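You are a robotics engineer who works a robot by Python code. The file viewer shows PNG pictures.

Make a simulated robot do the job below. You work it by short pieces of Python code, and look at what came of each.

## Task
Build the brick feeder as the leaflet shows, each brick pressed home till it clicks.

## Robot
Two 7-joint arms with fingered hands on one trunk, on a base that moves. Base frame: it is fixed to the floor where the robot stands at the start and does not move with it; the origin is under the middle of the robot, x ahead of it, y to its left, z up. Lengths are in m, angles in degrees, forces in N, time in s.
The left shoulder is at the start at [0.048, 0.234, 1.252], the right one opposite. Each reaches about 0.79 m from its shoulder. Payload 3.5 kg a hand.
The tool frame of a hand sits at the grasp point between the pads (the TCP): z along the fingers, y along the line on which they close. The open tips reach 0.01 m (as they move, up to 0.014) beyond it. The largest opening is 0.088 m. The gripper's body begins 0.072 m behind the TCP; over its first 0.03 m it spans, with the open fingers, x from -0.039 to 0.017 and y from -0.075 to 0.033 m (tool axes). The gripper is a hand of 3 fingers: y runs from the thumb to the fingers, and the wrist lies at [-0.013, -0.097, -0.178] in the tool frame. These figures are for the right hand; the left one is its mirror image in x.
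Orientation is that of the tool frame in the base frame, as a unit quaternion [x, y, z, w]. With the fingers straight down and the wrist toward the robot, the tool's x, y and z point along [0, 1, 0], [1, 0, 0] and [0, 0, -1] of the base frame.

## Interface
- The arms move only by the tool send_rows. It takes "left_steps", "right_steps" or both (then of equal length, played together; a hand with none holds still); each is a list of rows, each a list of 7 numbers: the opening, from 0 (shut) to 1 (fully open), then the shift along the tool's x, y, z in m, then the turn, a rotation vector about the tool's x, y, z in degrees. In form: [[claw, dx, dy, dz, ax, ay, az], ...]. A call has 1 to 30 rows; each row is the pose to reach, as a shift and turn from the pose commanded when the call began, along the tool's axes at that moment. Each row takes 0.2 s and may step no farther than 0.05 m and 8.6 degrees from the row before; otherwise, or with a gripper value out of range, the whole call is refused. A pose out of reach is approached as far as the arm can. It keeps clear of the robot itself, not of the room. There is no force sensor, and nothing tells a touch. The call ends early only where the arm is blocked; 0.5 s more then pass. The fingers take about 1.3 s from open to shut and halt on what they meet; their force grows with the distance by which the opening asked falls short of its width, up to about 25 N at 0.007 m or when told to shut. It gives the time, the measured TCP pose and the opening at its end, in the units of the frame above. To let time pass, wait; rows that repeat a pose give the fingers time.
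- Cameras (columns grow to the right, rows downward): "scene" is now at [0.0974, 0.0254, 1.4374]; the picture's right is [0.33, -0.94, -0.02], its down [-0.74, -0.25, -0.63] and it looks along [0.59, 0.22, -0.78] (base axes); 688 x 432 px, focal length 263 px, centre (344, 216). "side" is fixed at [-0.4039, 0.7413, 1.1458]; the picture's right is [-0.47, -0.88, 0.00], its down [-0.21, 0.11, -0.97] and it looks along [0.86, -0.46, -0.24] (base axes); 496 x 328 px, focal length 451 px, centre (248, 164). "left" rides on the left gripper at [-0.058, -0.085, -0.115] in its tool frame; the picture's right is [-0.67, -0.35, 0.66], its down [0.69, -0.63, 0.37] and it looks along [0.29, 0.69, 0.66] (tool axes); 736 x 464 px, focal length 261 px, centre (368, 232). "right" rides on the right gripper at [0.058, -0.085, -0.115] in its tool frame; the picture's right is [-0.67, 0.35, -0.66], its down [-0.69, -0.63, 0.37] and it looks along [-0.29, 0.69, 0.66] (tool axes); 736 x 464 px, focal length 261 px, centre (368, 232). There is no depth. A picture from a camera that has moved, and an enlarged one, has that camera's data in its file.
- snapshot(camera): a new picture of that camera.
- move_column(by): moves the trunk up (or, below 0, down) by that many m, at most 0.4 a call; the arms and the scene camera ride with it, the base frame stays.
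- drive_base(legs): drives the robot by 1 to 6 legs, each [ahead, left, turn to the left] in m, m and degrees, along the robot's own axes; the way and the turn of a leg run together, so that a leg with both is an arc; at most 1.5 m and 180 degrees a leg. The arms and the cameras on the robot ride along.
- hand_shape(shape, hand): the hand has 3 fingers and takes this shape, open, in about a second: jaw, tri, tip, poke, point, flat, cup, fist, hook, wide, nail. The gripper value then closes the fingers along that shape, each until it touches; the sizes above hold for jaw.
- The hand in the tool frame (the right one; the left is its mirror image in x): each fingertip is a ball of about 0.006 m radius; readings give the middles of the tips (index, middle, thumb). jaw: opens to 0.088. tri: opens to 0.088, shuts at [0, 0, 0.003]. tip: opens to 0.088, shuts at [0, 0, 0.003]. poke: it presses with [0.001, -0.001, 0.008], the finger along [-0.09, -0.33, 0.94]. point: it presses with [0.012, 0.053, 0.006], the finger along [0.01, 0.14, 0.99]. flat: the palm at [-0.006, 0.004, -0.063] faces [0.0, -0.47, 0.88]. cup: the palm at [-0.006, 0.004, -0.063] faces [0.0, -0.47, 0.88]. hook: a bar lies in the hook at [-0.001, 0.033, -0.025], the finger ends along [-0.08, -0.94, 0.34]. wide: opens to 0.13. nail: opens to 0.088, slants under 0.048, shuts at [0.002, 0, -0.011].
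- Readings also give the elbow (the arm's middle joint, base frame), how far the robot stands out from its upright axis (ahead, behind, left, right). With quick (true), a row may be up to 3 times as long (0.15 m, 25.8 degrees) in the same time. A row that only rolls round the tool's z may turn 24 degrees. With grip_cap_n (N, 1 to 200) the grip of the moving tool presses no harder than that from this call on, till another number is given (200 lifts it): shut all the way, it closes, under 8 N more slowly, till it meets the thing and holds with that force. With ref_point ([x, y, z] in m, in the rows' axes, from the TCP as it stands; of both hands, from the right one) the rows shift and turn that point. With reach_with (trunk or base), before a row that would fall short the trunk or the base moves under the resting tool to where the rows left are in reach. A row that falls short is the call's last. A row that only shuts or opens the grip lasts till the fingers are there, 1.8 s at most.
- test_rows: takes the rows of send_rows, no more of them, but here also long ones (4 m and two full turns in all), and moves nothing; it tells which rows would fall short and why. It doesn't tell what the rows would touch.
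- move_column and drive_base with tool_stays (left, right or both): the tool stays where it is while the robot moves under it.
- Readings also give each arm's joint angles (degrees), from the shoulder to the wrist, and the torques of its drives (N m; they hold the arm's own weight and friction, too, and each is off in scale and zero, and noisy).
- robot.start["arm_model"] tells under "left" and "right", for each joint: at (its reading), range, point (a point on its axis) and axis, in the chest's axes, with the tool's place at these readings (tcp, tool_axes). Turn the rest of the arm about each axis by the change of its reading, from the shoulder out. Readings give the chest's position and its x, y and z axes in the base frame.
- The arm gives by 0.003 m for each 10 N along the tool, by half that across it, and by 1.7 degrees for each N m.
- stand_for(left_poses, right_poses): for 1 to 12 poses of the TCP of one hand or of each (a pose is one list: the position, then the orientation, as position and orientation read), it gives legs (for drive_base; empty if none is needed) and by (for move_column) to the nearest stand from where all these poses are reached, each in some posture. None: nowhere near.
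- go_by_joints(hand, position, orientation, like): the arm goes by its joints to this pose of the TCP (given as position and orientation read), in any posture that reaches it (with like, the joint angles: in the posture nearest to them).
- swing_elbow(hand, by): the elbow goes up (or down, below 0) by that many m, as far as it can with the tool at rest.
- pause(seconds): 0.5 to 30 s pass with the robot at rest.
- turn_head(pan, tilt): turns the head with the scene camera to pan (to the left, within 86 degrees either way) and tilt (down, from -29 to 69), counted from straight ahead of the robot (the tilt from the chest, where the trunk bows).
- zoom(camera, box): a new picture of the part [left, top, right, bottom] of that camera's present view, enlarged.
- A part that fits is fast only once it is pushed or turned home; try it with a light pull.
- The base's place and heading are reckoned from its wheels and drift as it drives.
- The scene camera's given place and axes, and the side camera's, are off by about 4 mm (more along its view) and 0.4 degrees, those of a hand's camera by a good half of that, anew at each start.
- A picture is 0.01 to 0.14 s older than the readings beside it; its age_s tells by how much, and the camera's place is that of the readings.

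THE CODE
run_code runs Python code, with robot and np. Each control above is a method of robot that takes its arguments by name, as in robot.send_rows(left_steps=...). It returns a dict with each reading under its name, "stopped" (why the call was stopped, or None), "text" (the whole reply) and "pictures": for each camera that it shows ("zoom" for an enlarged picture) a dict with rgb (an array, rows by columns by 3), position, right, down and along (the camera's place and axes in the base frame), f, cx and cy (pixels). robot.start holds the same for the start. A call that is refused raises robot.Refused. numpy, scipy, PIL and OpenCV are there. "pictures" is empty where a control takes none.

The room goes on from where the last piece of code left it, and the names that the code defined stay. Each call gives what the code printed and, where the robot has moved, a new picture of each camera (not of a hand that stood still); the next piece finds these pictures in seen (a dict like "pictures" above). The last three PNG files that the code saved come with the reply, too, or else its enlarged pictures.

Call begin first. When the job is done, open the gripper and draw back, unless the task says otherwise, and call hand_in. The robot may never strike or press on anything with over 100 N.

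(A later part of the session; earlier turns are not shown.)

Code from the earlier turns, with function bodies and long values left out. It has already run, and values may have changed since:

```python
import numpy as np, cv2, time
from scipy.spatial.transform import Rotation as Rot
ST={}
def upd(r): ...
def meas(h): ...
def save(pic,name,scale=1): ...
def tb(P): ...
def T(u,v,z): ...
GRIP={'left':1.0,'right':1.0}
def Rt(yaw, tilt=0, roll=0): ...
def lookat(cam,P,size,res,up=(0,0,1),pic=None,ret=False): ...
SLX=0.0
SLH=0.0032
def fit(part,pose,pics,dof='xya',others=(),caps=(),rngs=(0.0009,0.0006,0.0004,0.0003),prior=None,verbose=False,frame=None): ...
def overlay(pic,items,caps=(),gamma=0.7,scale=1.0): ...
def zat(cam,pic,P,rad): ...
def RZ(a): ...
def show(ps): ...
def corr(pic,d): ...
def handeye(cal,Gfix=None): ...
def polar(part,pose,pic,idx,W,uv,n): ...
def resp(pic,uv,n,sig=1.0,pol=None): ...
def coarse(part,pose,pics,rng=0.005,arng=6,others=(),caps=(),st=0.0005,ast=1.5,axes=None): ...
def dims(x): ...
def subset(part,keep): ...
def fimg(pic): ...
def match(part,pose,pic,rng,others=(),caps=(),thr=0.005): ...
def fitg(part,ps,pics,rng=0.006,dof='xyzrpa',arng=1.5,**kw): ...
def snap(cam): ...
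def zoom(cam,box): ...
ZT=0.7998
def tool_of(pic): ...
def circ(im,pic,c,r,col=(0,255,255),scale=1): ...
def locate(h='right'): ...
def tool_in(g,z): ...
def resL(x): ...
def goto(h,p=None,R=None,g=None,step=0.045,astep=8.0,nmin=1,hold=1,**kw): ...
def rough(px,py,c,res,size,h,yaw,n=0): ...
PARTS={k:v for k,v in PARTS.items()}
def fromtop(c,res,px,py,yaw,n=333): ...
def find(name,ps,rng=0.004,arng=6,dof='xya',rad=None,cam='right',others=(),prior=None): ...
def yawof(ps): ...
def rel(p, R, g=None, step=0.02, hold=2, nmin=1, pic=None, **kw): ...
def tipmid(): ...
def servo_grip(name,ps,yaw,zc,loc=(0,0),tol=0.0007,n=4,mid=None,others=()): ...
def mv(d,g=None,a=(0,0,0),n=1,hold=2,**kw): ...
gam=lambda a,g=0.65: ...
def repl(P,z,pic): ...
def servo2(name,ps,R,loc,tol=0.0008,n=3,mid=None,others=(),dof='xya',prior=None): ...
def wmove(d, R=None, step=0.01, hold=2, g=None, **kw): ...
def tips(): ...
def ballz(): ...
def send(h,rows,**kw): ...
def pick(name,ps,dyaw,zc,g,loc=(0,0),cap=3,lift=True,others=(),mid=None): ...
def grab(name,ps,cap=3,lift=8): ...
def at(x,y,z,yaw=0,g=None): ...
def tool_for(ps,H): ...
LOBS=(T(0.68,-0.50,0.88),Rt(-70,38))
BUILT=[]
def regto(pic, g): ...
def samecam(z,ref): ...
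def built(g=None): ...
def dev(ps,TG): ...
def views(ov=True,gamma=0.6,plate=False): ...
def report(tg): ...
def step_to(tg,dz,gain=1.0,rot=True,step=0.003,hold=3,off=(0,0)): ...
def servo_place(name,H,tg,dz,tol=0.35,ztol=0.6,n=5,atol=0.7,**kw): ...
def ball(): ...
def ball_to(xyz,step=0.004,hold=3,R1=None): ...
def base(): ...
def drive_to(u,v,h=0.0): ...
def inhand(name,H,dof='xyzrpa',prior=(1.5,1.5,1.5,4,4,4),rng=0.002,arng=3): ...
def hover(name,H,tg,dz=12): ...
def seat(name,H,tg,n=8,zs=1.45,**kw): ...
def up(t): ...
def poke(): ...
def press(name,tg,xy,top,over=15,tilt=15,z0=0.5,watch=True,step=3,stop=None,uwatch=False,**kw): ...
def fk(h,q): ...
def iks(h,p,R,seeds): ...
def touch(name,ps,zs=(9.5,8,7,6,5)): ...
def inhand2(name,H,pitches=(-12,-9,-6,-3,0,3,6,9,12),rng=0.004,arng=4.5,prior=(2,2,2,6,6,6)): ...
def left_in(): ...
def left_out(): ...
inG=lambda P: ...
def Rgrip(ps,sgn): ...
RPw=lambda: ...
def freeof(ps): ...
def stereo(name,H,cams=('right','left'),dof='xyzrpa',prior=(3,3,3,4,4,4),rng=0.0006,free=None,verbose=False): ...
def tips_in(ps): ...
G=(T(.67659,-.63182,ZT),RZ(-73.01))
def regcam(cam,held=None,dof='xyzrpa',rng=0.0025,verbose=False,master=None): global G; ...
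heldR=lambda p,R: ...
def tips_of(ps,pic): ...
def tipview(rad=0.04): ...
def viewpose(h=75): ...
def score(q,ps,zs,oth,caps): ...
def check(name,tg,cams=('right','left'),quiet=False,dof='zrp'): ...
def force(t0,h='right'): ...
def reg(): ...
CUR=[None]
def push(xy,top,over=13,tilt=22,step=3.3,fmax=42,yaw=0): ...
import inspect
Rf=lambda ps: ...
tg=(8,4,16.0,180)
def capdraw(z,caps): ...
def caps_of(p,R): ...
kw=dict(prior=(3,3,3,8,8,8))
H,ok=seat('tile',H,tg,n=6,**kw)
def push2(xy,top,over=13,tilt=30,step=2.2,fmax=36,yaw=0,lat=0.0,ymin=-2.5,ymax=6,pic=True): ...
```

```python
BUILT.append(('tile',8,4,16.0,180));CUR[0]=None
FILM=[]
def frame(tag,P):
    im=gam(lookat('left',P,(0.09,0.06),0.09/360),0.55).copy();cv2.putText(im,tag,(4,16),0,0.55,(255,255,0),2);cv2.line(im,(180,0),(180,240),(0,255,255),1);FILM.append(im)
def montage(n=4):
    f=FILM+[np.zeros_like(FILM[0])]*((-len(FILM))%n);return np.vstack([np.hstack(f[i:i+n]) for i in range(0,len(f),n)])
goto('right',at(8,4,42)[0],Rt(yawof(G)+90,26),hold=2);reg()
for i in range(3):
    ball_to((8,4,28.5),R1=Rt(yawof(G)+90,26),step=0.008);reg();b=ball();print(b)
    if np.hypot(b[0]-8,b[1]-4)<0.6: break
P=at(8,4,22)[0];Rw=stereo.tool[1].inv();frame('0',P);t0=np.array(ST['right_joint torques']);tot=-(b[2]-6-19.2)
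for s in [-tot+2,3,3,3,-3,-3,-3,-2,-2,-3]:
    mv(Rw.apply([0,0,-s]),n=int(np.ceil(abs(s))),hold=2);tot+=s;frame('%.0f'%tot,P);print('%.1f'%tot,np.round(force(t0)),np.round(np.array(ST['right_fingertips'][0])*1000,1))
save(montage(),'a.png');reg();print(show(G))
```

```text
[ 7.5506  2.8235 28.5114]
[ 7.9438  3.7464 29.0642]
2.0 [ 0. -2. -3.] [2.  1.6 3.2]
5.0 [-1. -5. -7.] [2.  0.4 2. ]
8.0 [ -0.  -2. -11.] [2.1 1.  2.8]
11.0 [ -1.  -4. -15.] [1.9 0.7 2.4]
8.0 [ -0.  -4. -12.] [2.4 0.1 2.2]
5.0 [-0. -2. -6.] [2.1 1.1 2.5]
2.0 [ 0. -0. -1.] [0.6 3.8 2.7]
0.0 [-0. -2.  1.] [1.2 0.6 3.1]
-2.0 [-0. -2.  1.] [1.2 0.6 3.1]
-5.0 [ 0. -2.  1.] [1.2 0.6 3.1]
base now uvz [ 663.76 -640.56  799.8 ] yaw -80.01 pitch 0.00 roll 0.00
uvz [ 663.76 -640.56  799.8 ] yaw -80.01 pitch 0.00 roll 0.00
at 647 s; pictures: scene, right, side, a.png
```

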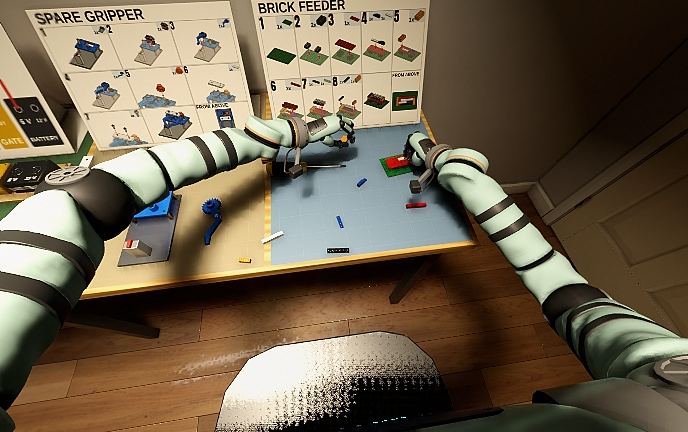

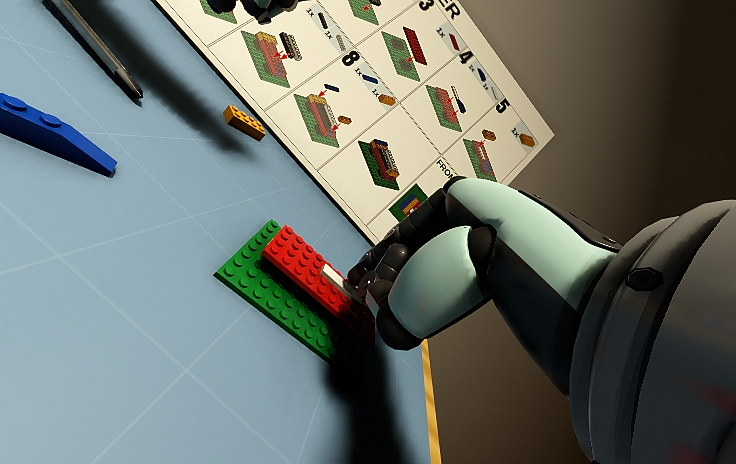

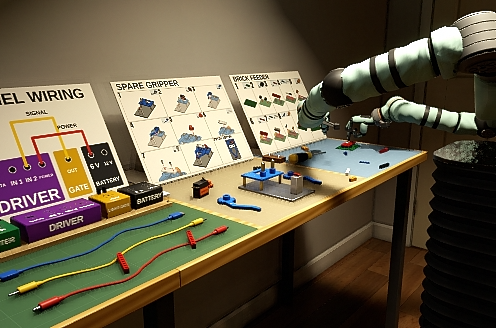

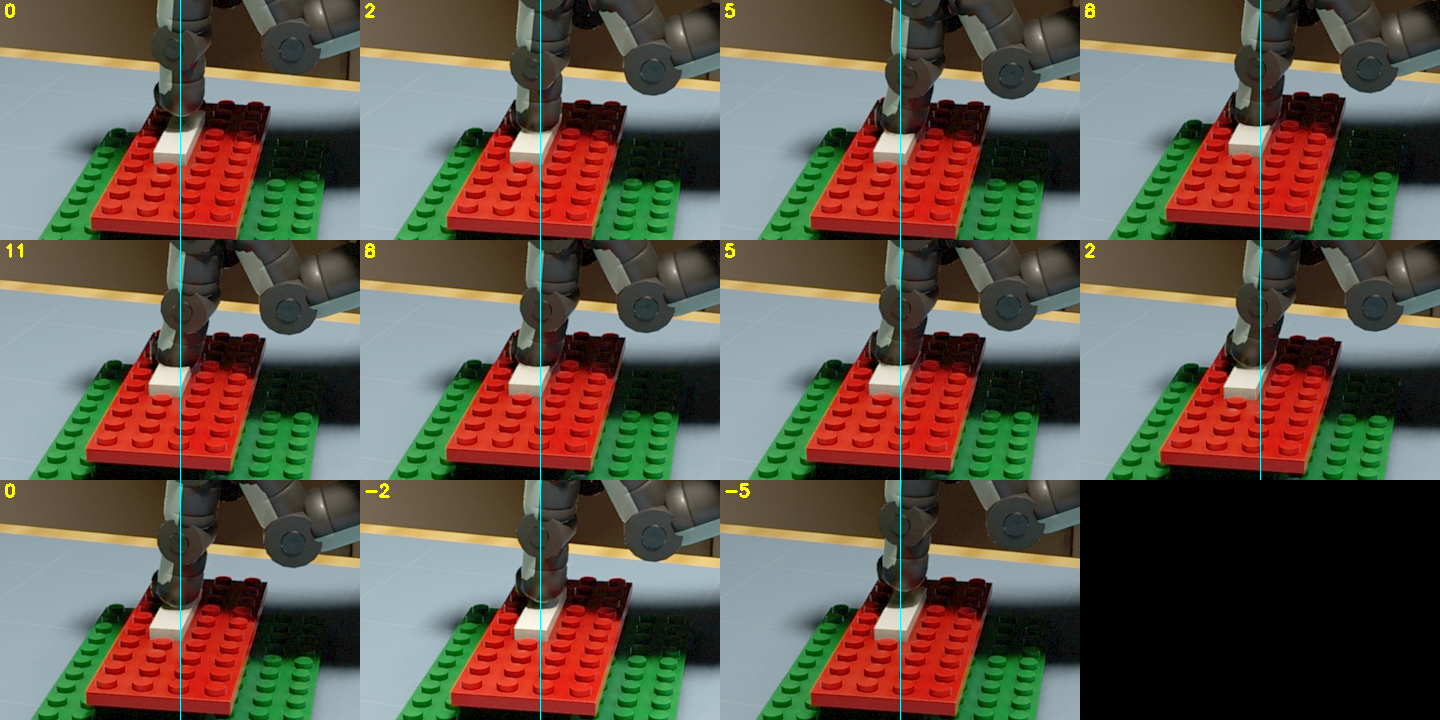

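```python
wmove([0,0,40],step=0.02,hold=0)
left_out()
upd(robot.hand_shape(shape='tip',hand='right'));GRIP['right']=1.0
sl=(T(0.605,-0.53,ZT),RZ(129))
Rf=lambda ps:Rt(yawof(ps)-90)
goto('right',sl[0]+[0,0,0.06],Rf(sl),0.25,hold=1)
goto('right',sl[0]+[0,0,0.032],Rf(sl),0.25,hold=3,step=0.015)
sl=find('slope',sl,rng=0.012,arng=12);save(find.im,'a.png');tips()
```

```text
fit [0.09 0.11 0.   0.   0.   1.33] [(202, 211, 0.075)] sd [0.06 0.06 0.33]
slope uvz [ 614.35 -529.25  799.8 ] yaw 130.33 pitch 0.00 roll 0.00
654.7 0.0198 [[-0.0004, 0.0165, 0.0036], [-0.007, -0.003, -0.0391], [-0.0001, -0.0182, 0.0021]]
at 655 s; pictures: scene, right, left, side, a.png
```

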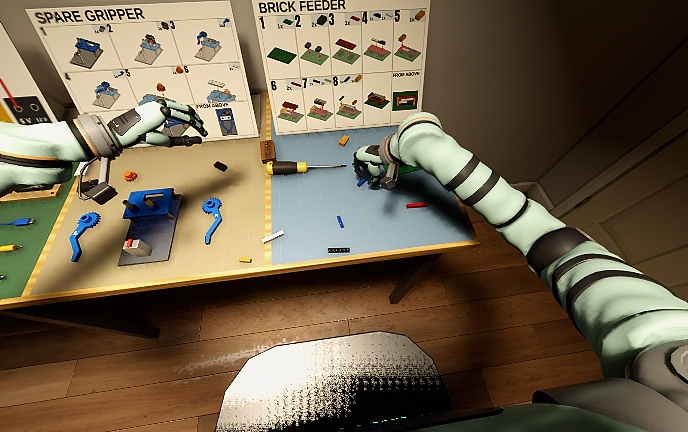

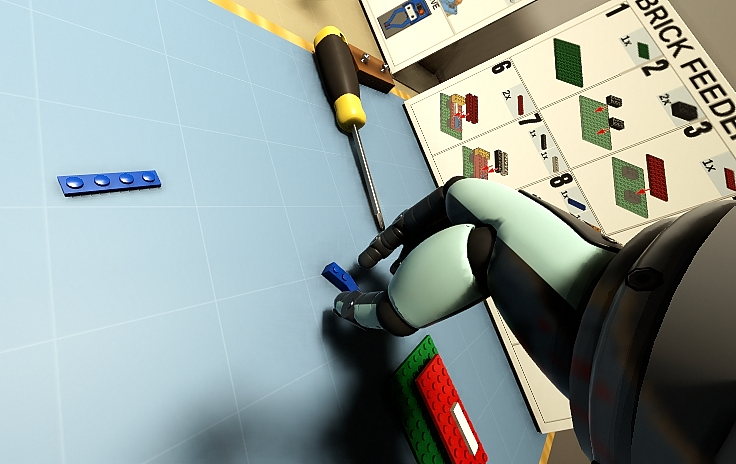

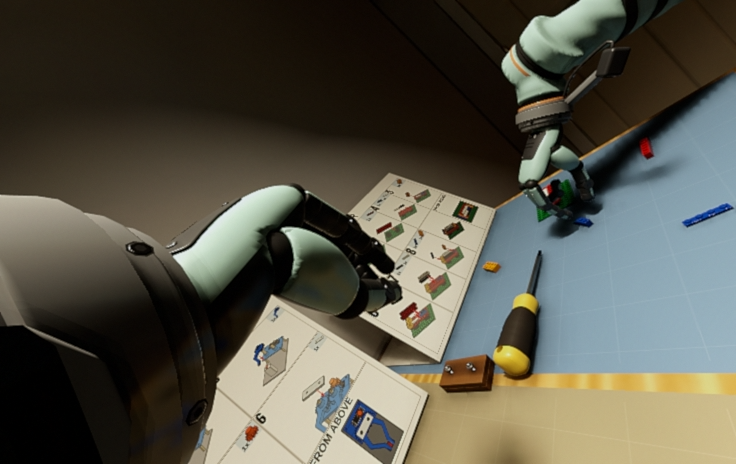

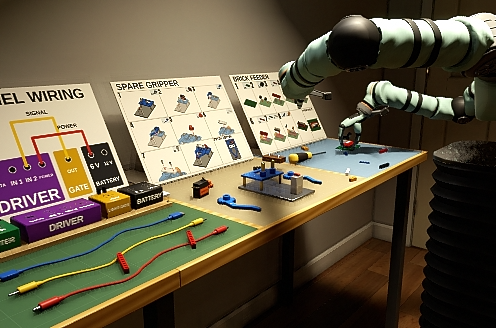

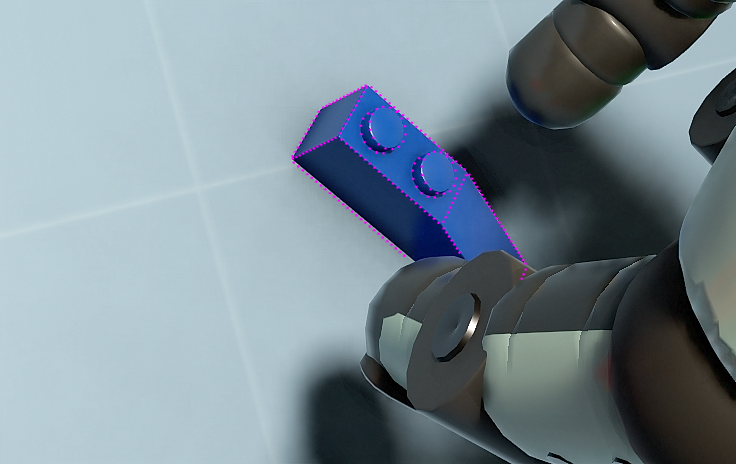

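```python
mv([28,0,-12],n=3,hold=3)
sl=find('slope',sl,rng=0.003,arng=1.5);save(np.vstack([find.im,gam(find.z['rgb'],0.7)]),'a.png')
q=PARTS['slope'];print(type(q),vars(q).keys());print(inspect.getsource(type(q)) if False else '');print(SLX,SLH)
import builtins
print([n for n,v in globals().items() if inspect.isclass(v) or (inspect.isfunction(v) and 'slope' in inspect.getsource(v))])
```

```text
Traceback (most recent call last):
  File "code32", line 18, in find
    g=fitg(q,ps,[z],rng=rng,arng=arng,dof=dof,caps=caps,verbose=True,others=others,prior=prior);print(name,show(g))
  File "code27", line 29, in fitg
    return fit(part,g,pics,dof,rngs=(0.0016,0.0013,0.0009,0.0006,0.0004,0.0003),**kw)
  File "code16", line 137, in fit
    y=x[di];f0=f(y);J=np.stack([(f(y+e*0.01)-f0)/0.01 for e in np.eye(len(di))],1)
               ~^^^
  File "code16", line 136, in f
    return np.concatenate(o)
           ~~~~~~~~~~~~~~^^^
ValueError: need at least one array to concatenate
at 656 s; pictures: scene, right, side, 1957_zoom.png
```

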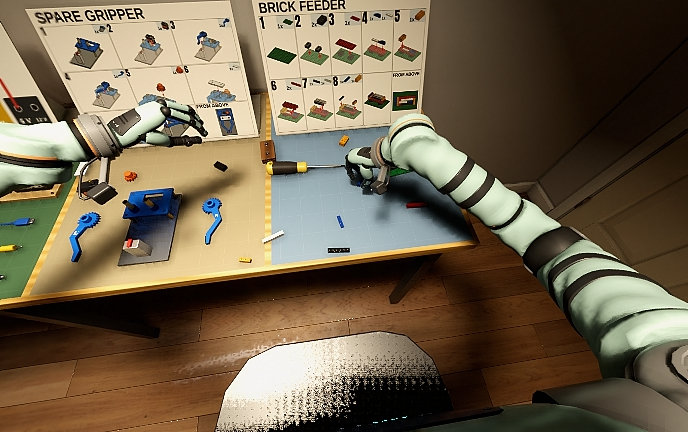

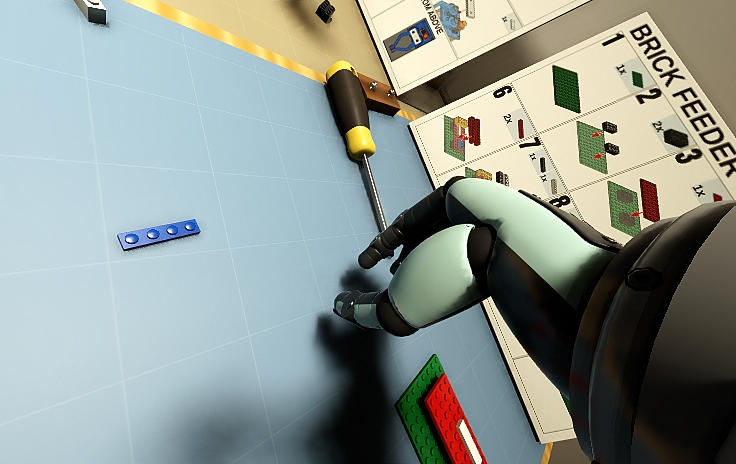

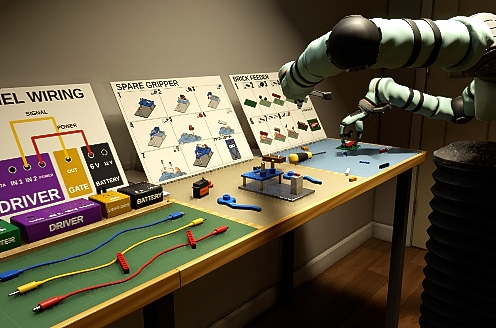

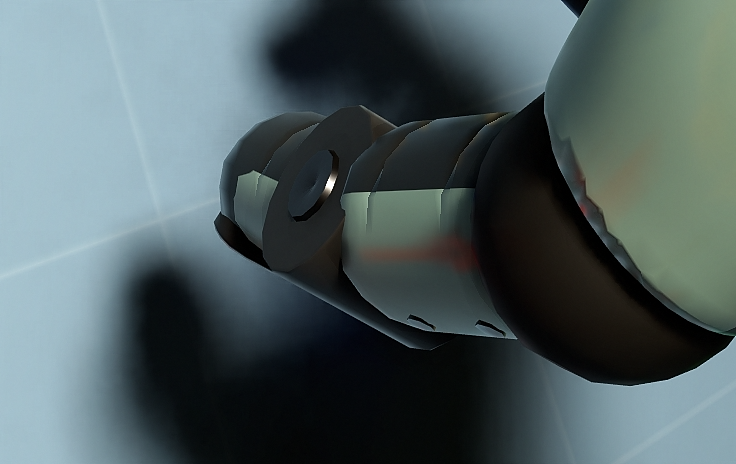

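```python
mv([-50,0,0],n=3,hold=3)
sl=find('slope',sl,rng=0.003,arng=1.5);save(np.vstack([find.im,gam(find.z['rgb'],0.7)]),'a.png')
q=PARTS['slope'];print(type(q),vars(q).keys());print(SLX,SLH)
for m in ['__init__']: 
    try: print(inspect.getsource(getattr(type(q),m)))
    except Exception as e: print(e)
```

```text
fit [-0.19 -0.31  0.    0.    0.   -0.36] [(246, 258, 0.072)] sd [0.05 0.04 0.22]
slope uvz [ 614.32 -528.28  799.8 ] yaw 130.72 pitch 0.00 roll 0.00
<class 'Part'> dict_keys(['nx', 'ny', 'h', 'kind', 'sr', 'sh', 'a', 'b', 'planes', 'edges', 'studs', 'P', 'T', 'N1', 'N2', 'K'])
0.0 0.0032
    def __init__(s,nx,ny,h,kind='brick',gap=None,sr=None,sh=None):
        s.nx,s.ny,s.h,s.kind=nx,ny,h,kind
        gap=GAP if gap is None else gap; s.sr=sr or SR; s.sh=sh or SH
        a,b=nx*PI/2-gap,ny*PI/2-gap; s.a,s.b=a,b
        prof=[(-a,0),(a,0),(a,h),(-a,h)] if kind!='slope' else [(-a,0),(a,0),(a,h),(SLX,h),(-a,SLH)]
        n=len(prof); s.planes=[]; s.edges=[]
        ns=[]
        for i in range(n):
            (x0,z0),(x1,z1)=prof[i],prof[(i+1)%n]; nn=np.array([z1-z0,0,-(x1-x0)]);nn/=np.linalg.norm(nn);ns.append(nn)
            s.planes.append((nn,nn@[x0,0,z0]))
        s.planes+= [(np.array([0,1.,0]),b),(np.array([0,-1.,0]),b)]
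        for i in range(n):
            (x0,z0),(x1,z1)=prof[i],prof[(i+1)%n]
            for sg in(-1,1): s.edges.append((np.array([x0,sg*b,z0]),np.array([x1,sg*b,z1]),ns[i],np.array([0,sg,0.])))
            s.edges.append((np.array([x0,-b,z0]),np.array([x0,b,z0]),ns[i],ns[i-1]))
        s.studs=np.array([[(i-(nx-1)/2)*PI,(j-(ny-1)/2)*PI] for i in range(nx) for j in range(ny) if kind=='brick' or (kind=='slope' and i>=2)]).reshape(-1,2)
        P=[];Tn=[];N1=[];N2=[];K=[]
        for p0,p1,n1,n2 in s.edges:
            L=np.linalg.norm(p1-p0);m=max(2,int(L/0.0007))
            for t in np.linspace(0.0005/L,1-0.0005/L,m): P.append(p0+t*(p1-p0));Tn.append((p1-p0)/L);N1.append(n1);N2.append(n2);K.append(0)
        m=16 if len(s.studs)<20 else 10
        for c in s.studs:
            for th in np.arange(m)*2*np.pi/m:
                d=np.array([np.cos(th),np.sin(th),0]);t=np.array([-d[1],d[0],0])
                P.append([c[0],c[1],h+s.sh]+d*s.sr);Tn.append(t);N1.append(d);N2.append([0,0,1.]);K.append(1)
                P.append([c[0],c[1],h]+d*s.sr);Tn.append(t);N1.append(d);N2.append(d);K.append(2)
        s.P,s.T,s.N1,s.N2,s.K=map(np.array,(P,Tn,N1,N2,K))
at 657 s; pictures: scene, right, side, a.png
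```

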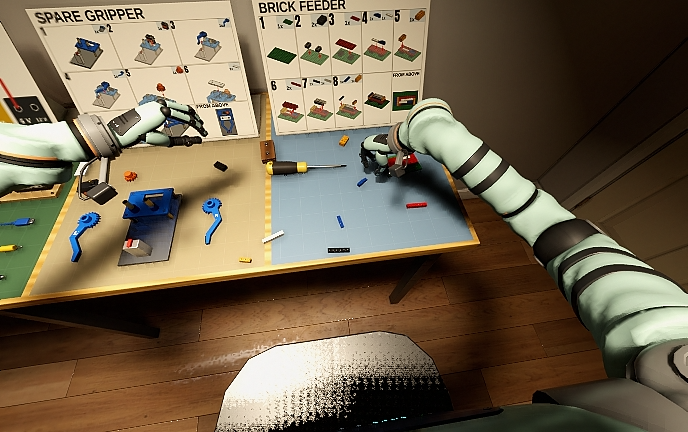

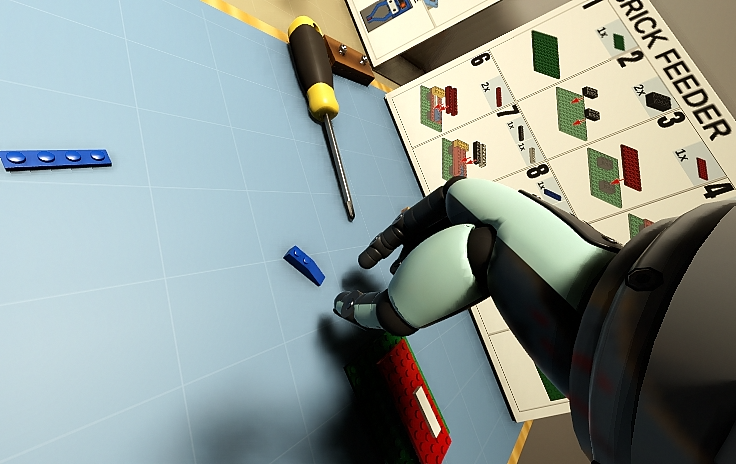

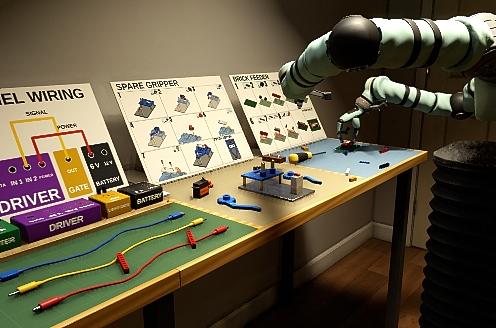

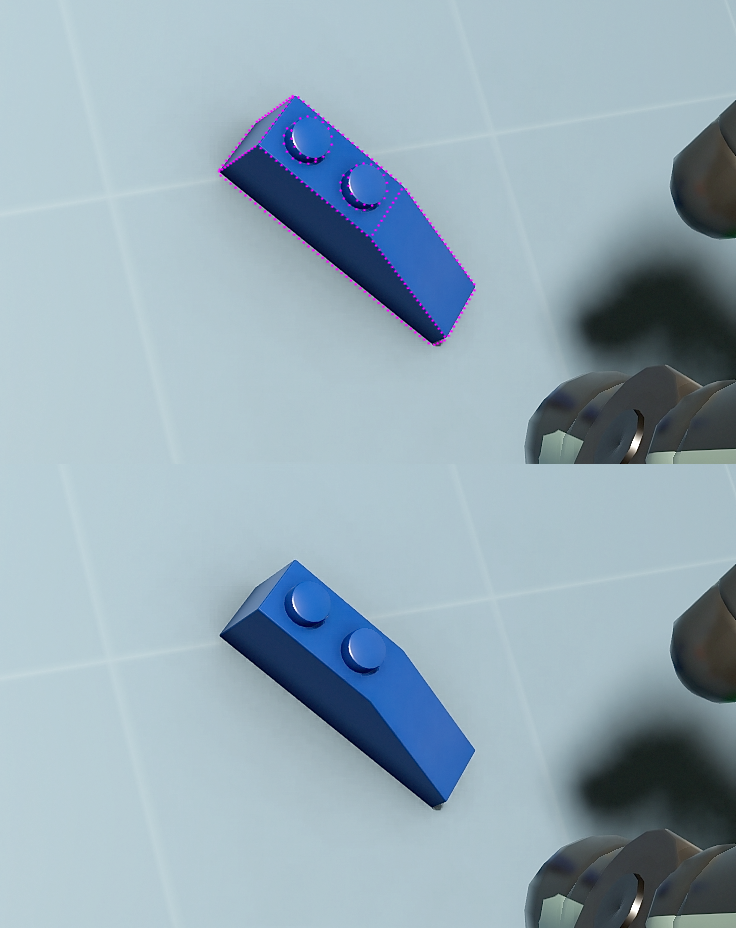

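```python
sl=pick('slope',sl,-90,0.0072,0.22,loc=(0.0045,0));save(find.im,'a.png');print(ballz())
H=grab('slope',sl,cap=3,lift=8);save(find.im,'b.png')
```

```text
fit [0.31 0.03 0.   0.   0.   0.49] [(159, 171, 0.033)] sd [0.06 0.08 0.45]
slope uvz [ 617.22 -528.87  799.8 ] yaw 130.47 pitch 0.00 roll 0.00
to go [-1.84  2.58  3.28] [-0.16  0.38  0.75]
fit [-0.52 -0.18  0.    0.    0.   -0.44] [(152, 165, 0.049)] sd [0.06 0.07 0.45]
slope uvz [ 614.85 -528.01  799.8 ] yaw 130.03 pitch 0.00 roll 0.00
to go [ 0.58 -1.54 -2.05] [-0.24 -0.35  0.14]
fit [ 0.2   0.19  0.    0.    0.   -0.02] [(153, 165, 0.049)] sd [0.06 0.07 0.46]
slope uvz [ 614.84 -528.01  799.8 ] yaw 130.01 pitch 0.00 roll 0.00
to go [ 0.5  -1.49 12.35] [-0.24 -0.35  0.15]
fit [-0.21 -0.31  0.    0.    0.   -0.34] [(172, 179, 0.052)] sd [0.06 0.07 0.43]
slope uvz [ 615.05 -529.08  799.8 ] yaw 130.42 pitch 0.00 roll 0.00
to go [-0.7  -0.04  0.98] [ 0.07  0.03 -0.24]
fit [ 0.02  0.    0.    0.    0.   -0.03] [(180, 187, 0.071)] sd [0.06 0.07 0.42]
slope uvz [ 615.58 -529.94  799.8 ] yaw 130.40 pitch 0.00 roll 0.00
to go [ 1.58 -0.33 -0.01] [ 0.09  0.07 -0.21]
0.007188354980857459
663.7 0.0037 [[0.0015, 0.0073, 0.004], [-0.0071, -0.0029, -0.0429], [-0.001, -0.0088, 0.0018]]
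expected in hand [-6.8831 -1.8367 10.6708]
664.7 0.0039 [[0.0015, 0.0073, 0.004], [-0.0072, -0.0033, -0.0442], [-0.001, -0.0088, 0.0018]]
in hand [-6.52 -0.75 10.18] by tips [-6.52 -0.75 10.18] grip height 7.3 uvz [ 616.57 -531.32  807.09] yaw 131.09 pitch -0.29 roll 1.17
at 665 s; pictures: scene, right, side, a.png, b.png
```

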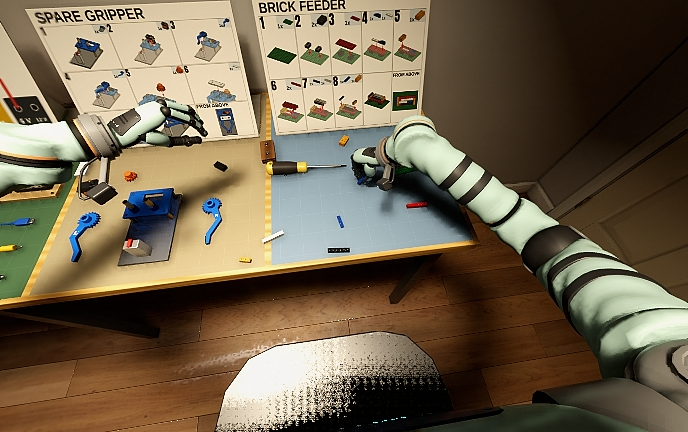

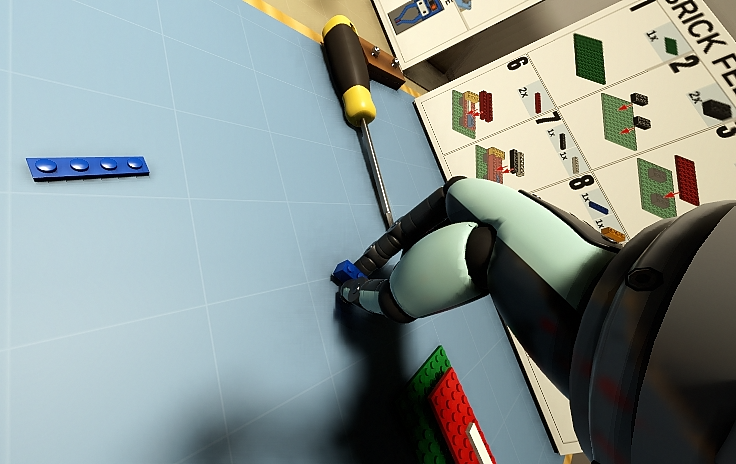

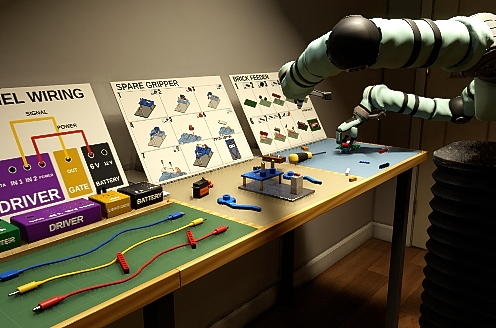

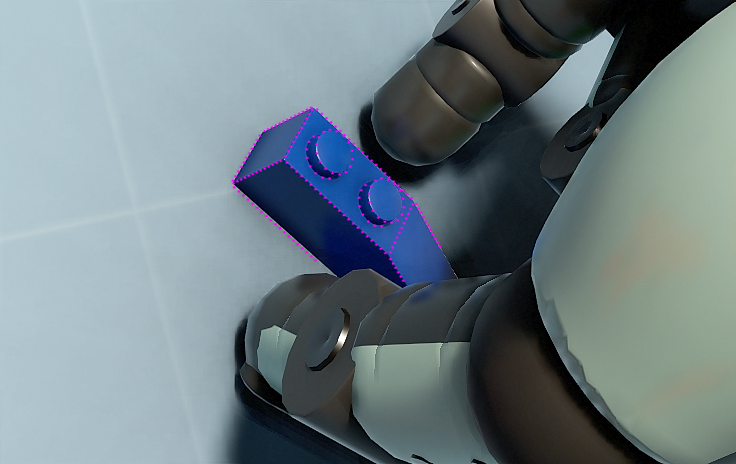

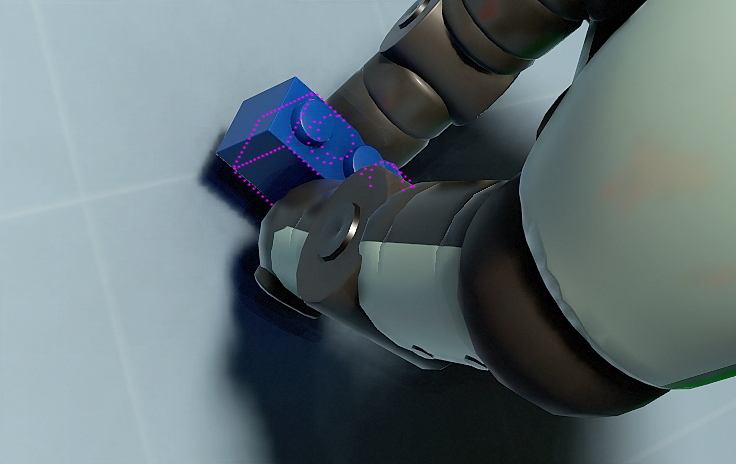

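```python
def inhand3(name,H,pitches=(-16,-8,0,8,16),rolls=(-10,-5,0,5,10),yaws=(-10,-5,0,5,10),rng=0.003,prior=(2,2,2,6,6,6)):
    q=PARTS[name];pic=snap('right');p,R=tool_of(pic);ps=(p+R.apply(H[0]),R*H[1])
    z=zat('right',pic,ps[0]+ps[1].apply([0,0,q.h/2]),np.hypot(q.a,q.b)+0.008);p,R=tool_of(z);caps=caps_of(p,R);res=[];tm=tipmid()
    for a in pitches:
      for b in rolls:
        for c in yaws:
            Rr=Rot.from_euler('yxz',[a,b,c],degrees=True);h=tm+Rr.apply(H[0]-tm);ps=(p+R.apply(h),R*Rr*H[1])
            g=coarse(q,ps,[z],rng=rng,arng=0,caps=caps,st=0.0006,axes=[R.apply([1,0,0]),R.apply([0,0,1])]);res.append((coarse.score,(a,b,c),g))
    res.sort(key=lambda t:-t[0]);print([(round(r[0],1),r[1]) for r in res[:5]]);best=(-1,None)
    for s,_,g in res[:4]:
        g=fit(q,g,[z],'xyzrpa',caps=caps,prior=prior,rngs=(0.0009,0.0006,0.0004,0.0003));s=score(q,g,[z],[],caps)
        if s>best[0]: best=(s,g)
    g=best[1];find.z=z;find.caps=caps;find.im=overlay(z,[(q,g)],caps);inhand.ps=g
    H=(R.inv().apply(g[0]-p),R.inv()*g[1]);print('in hand',np.round(H[0]*1000,2),show(g));return H
H1=inhand3('slope',H);save(find.im,'a.png')
save(lookat('side',sl[0]+[0,0,0.014],(0.07,0.045),0.07/736),'c.png')
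save(lookat('left',sl[0]+[0,0,0.014],(0.07,0.045),0.07/736),'b.png')
```

```text
[(np.float64(0.2), (0, 0, 0)), (np.float64(0.2), (0, -5, 0)), (np.float64(0.2), (0, 5, 5)), (np.float64(0.2), (0, 5, 0)), (np.float64(0.2), (0, 0, -5))]
in hand [-3.8  -0.49 10.29] uvz [ 615.02 -529.07  806.98] yaw 132.11 pitch -0.38 roll 0.88
at 665 s; pictures: a.png, c.png, b.png
```

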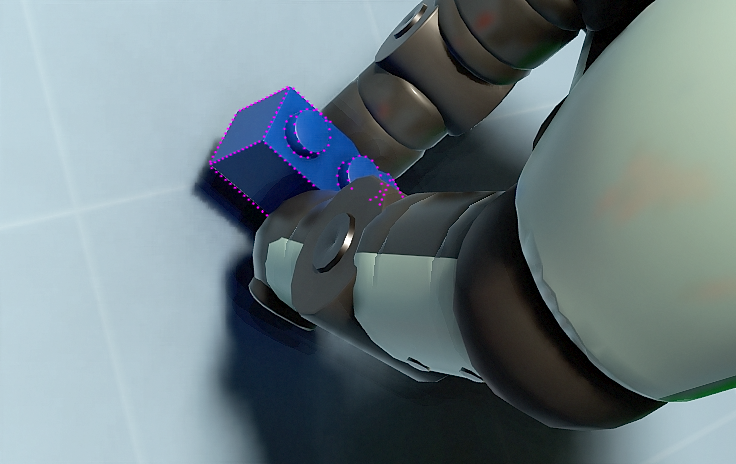

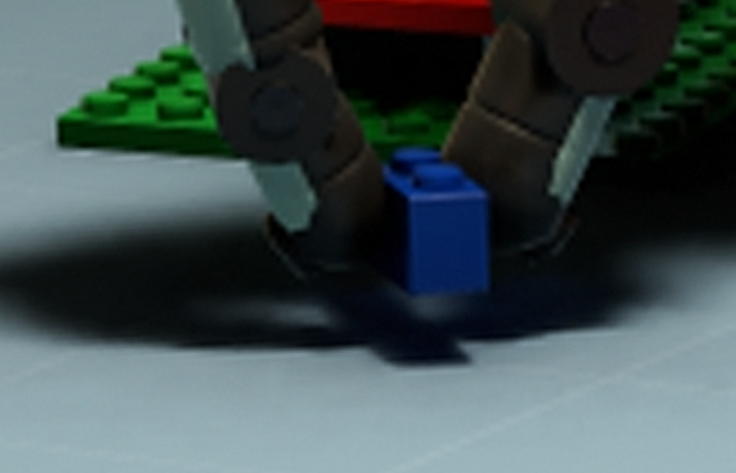

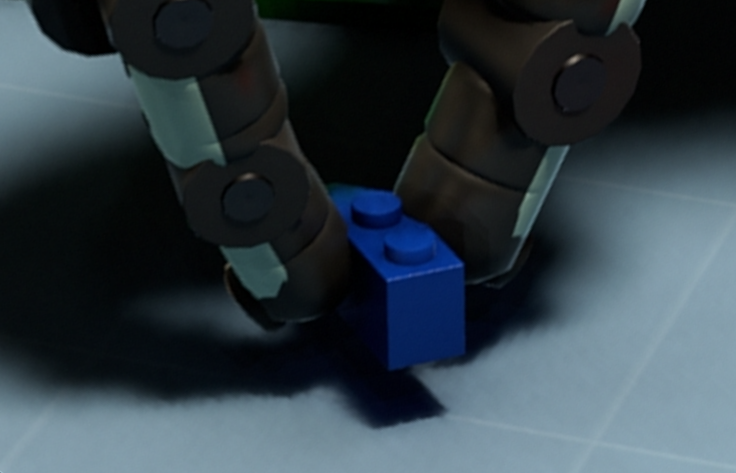

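```python
H=H1;tg=(-24,4,16.0,180)
wmove([0,0,45],step=0.012,hold=0)
hover('slope',H,tg,dz=10);left_in();tips()
H=stereo('slope',H,rng=0.001);report(tg);H=stereo('slope',H,rng=0);report(tg);save(views(),'a.png')
```

```text
672.8 0.0033 [[0.0015, 0.0073, 0.004], [-0.0065, -0.003, -0.0452], [0.0008, -0.0095, 0.0018]]
dev [ 0.63 -0.42  8.94] rot [-0.92 -0.75 -1.54] | hand [-3.98 -0.14 10.86] [0.04, 0.16] j1 12.4 j6 0.22
dev [ 0.61 -0.5   8.94] rot [-1.16 -0.71 -1.74] | hand [-3.97 -0.22 10.86] [0.05, 0.19] j1 12.4 j6 0.22
at 673 s; pictures: scene, right, left, side, a.png
```

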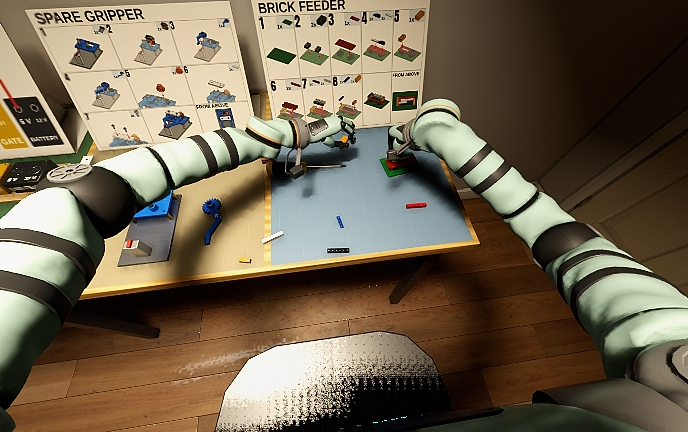

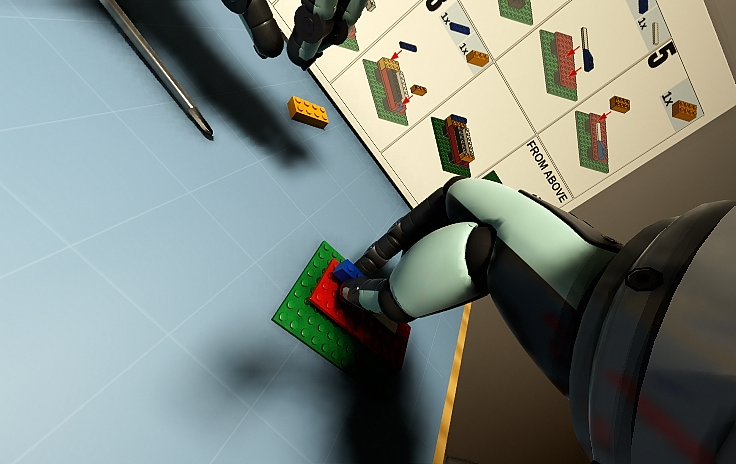

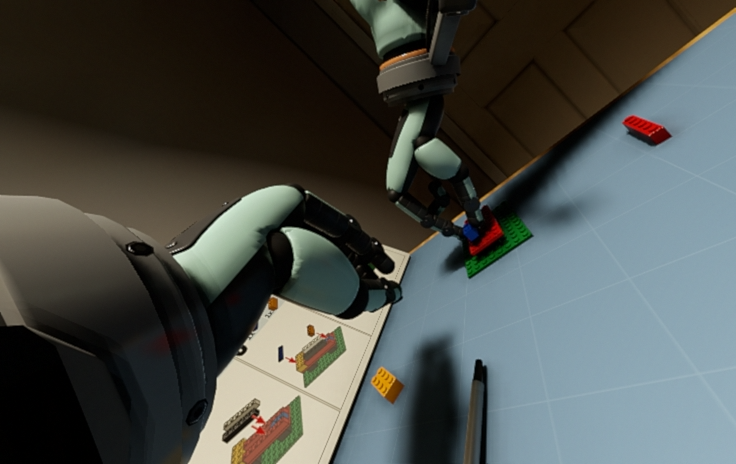

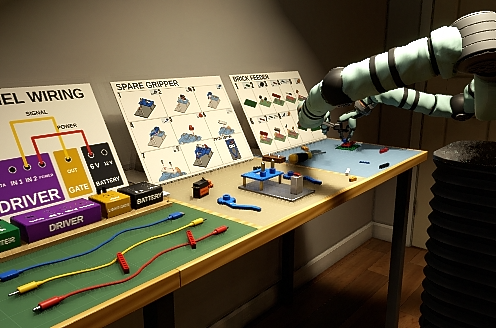

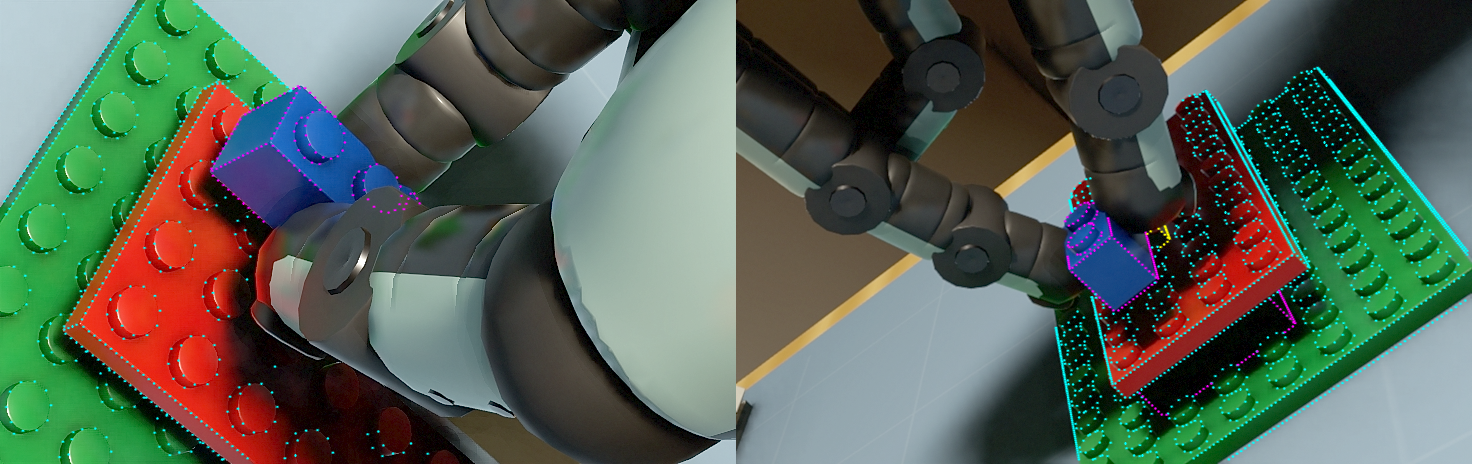

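```python
print('left cam in G',inG(snap('left')['position']),'right cam',inG(snap('right')['position']))
pl,Rl=meas('left');print(show((pl,Rl)))
LOBS0=LOBS
LOBS=(T(0.685,-0.50,0.93),Rt(-70,33))
goto('left',*LOBS,step=0.02,hold=3)
print('left cam in G',inG(snap('left')['position']))
H=stereo('slope',H,rng=0.0006);report(tg);H=stereo('slope',H,rng=0);report(tg);save(views(),'a.png');save(views(False),'b.png')
```

```text
left cam in G [-266.3274  -43.9305  119.6816] right cam [-88.8805 -82.4386 143.9294]
uvz [ 680.99 -500.03  879.  ] yaw 19.74 pitch -0.15 roll 142.10
left cam in G [-259.9966  -40.5464  182.5819]
dev [ 0.85 -0.23  8.58] rot [-1.25 -0.86 -1.31] | hand [-4.   -0.13 10.9 ] [0.04, 0.1] j1 12.2 j6 0.19
dev [ 0.84 -0.25  8.61] rot [-1.27 -0.89 -1.32] | hand [-4.   -0.14 10.87] [0.05, 0.12] j1 12.2 j6 0.19
at 674 s; pictures: scene, left, side, a.png, b.png
```

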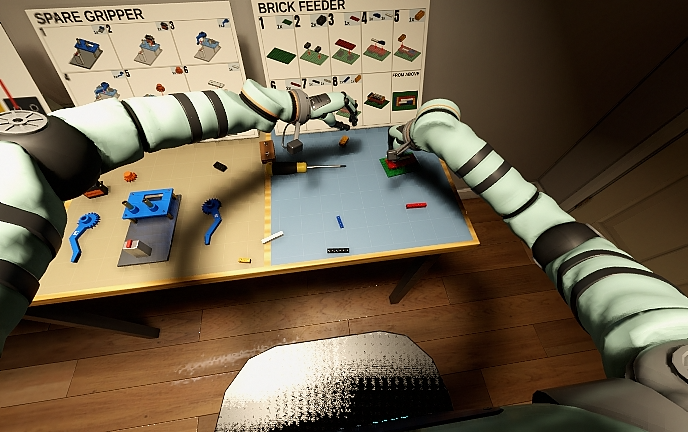

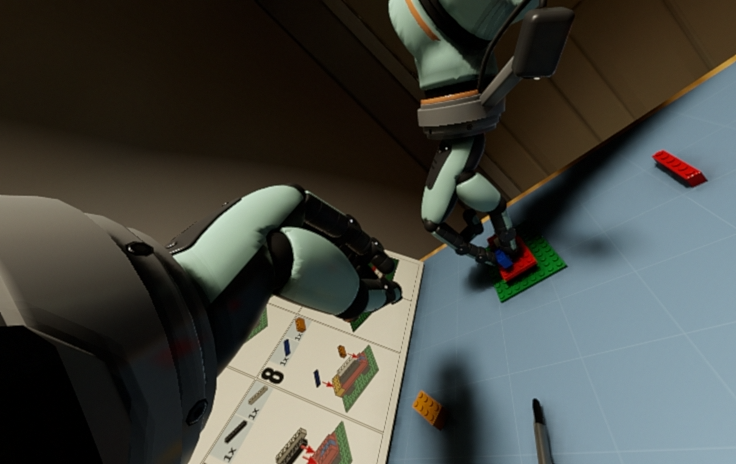

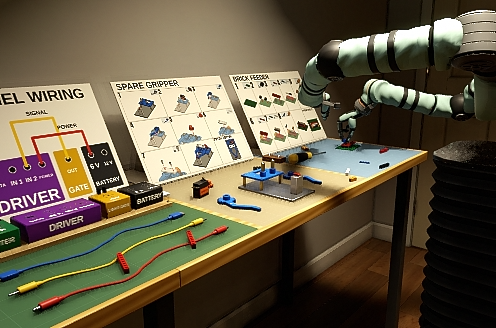

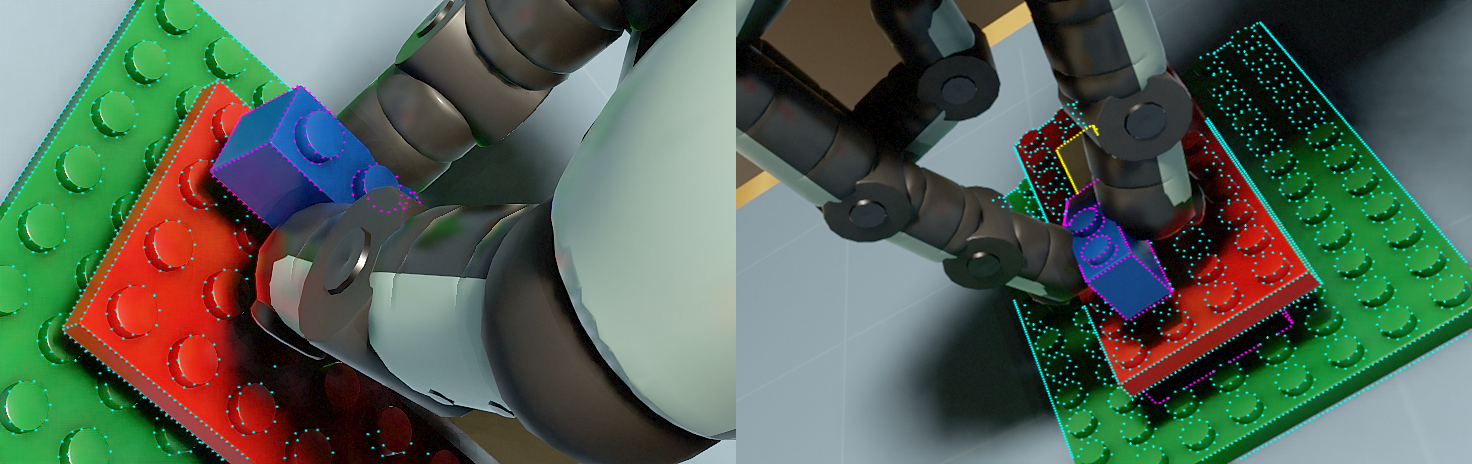

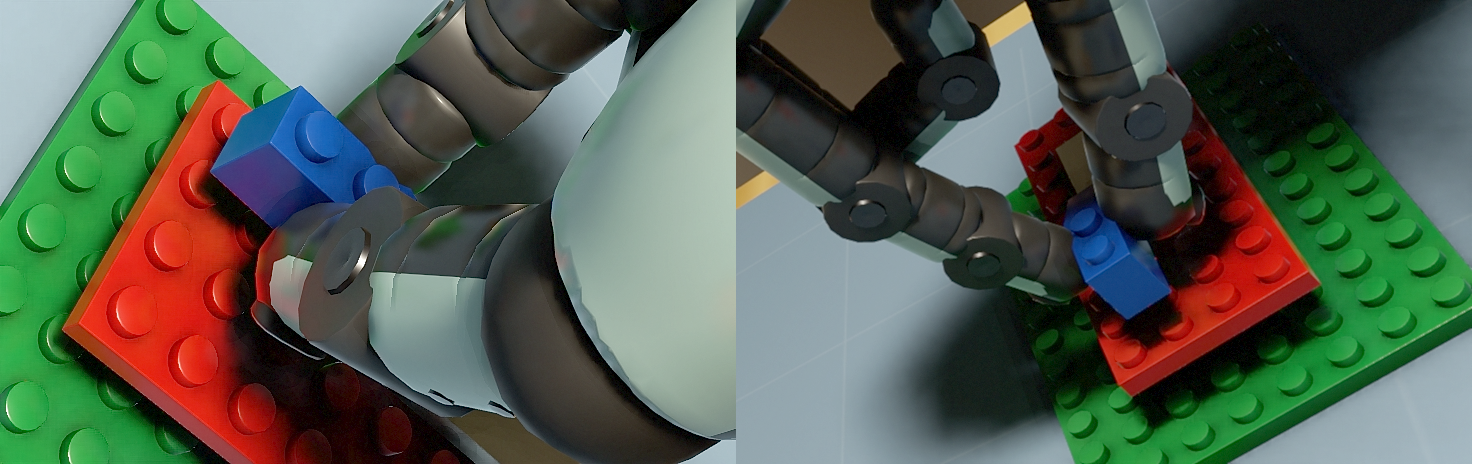

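```python
tgo=(-24.5,4,16.0,180)
H=servo_place('slope',H,tgo,4.4,n=4)
H=servo_place('slope',H,tgo,2.6,n=3,ztol=0.4);tips();save(views(),'a.png')
```

```text
dev [ 1.34 -0.25  8.61] rot [-1.27 -0.89 -1.32] | hand [-4.   -0.14 10.87] [0.05, 0.12] j1 12.2 j6 0.19
dev [-1.42 -0.69  5.34] rot [-0.45  0.33 -0.59] | hand [-4.   -0.14 10.97] [0.04, 0.09] j1 12.5 j6 0.25
dev [-0.95  0.27  4.18] rot [0.35 0.12 0.29] | hand [-3.99 -0.15 10.91] [0.05, 0.08] j1 11.6 j6 0.23
dev [-0.02  0.27  4.58] rot [0.44 0.13 0.34] | hand [-3.96 -0.16 10.86] [0.04, 0.07] j1 11.9 j6 0.25
dev [-0.02  0.27  4.58] rot [0.44 0.13 0.34] | hand [-3.96 -0.16 10.86] [0.04, 0.07] j1 11.9 j6 0.25
dev [0.43 0.31 2.57] rot [0.23 0.17 0.4 ] | hand [-3.97 -0.17 10.9 ] [0.04, 0.11] j1 12.0 j6 0.22
dev [-0.37 -0.34  2.84] rot [0.32 0.16 0.31] | hand [-3.98 -0.14 10.93] [0.04, 0.08] j1 12.2 j6 0.20
dev [ 0.53 -0.24  2.09] rot [0.44 0.16 0.51] | hand [-3.97 -0.13 10.89] [0.05, 0.09] j1 12.0 j6 0.23
680.4 0.0033 [[0.0015, 0.0073, 0.004], [-0.0065, -0.003, -0.0452], [0.0008, -0.0095, 0.0018]]
at 680 s; pictures: scene, right, side, a.png
```

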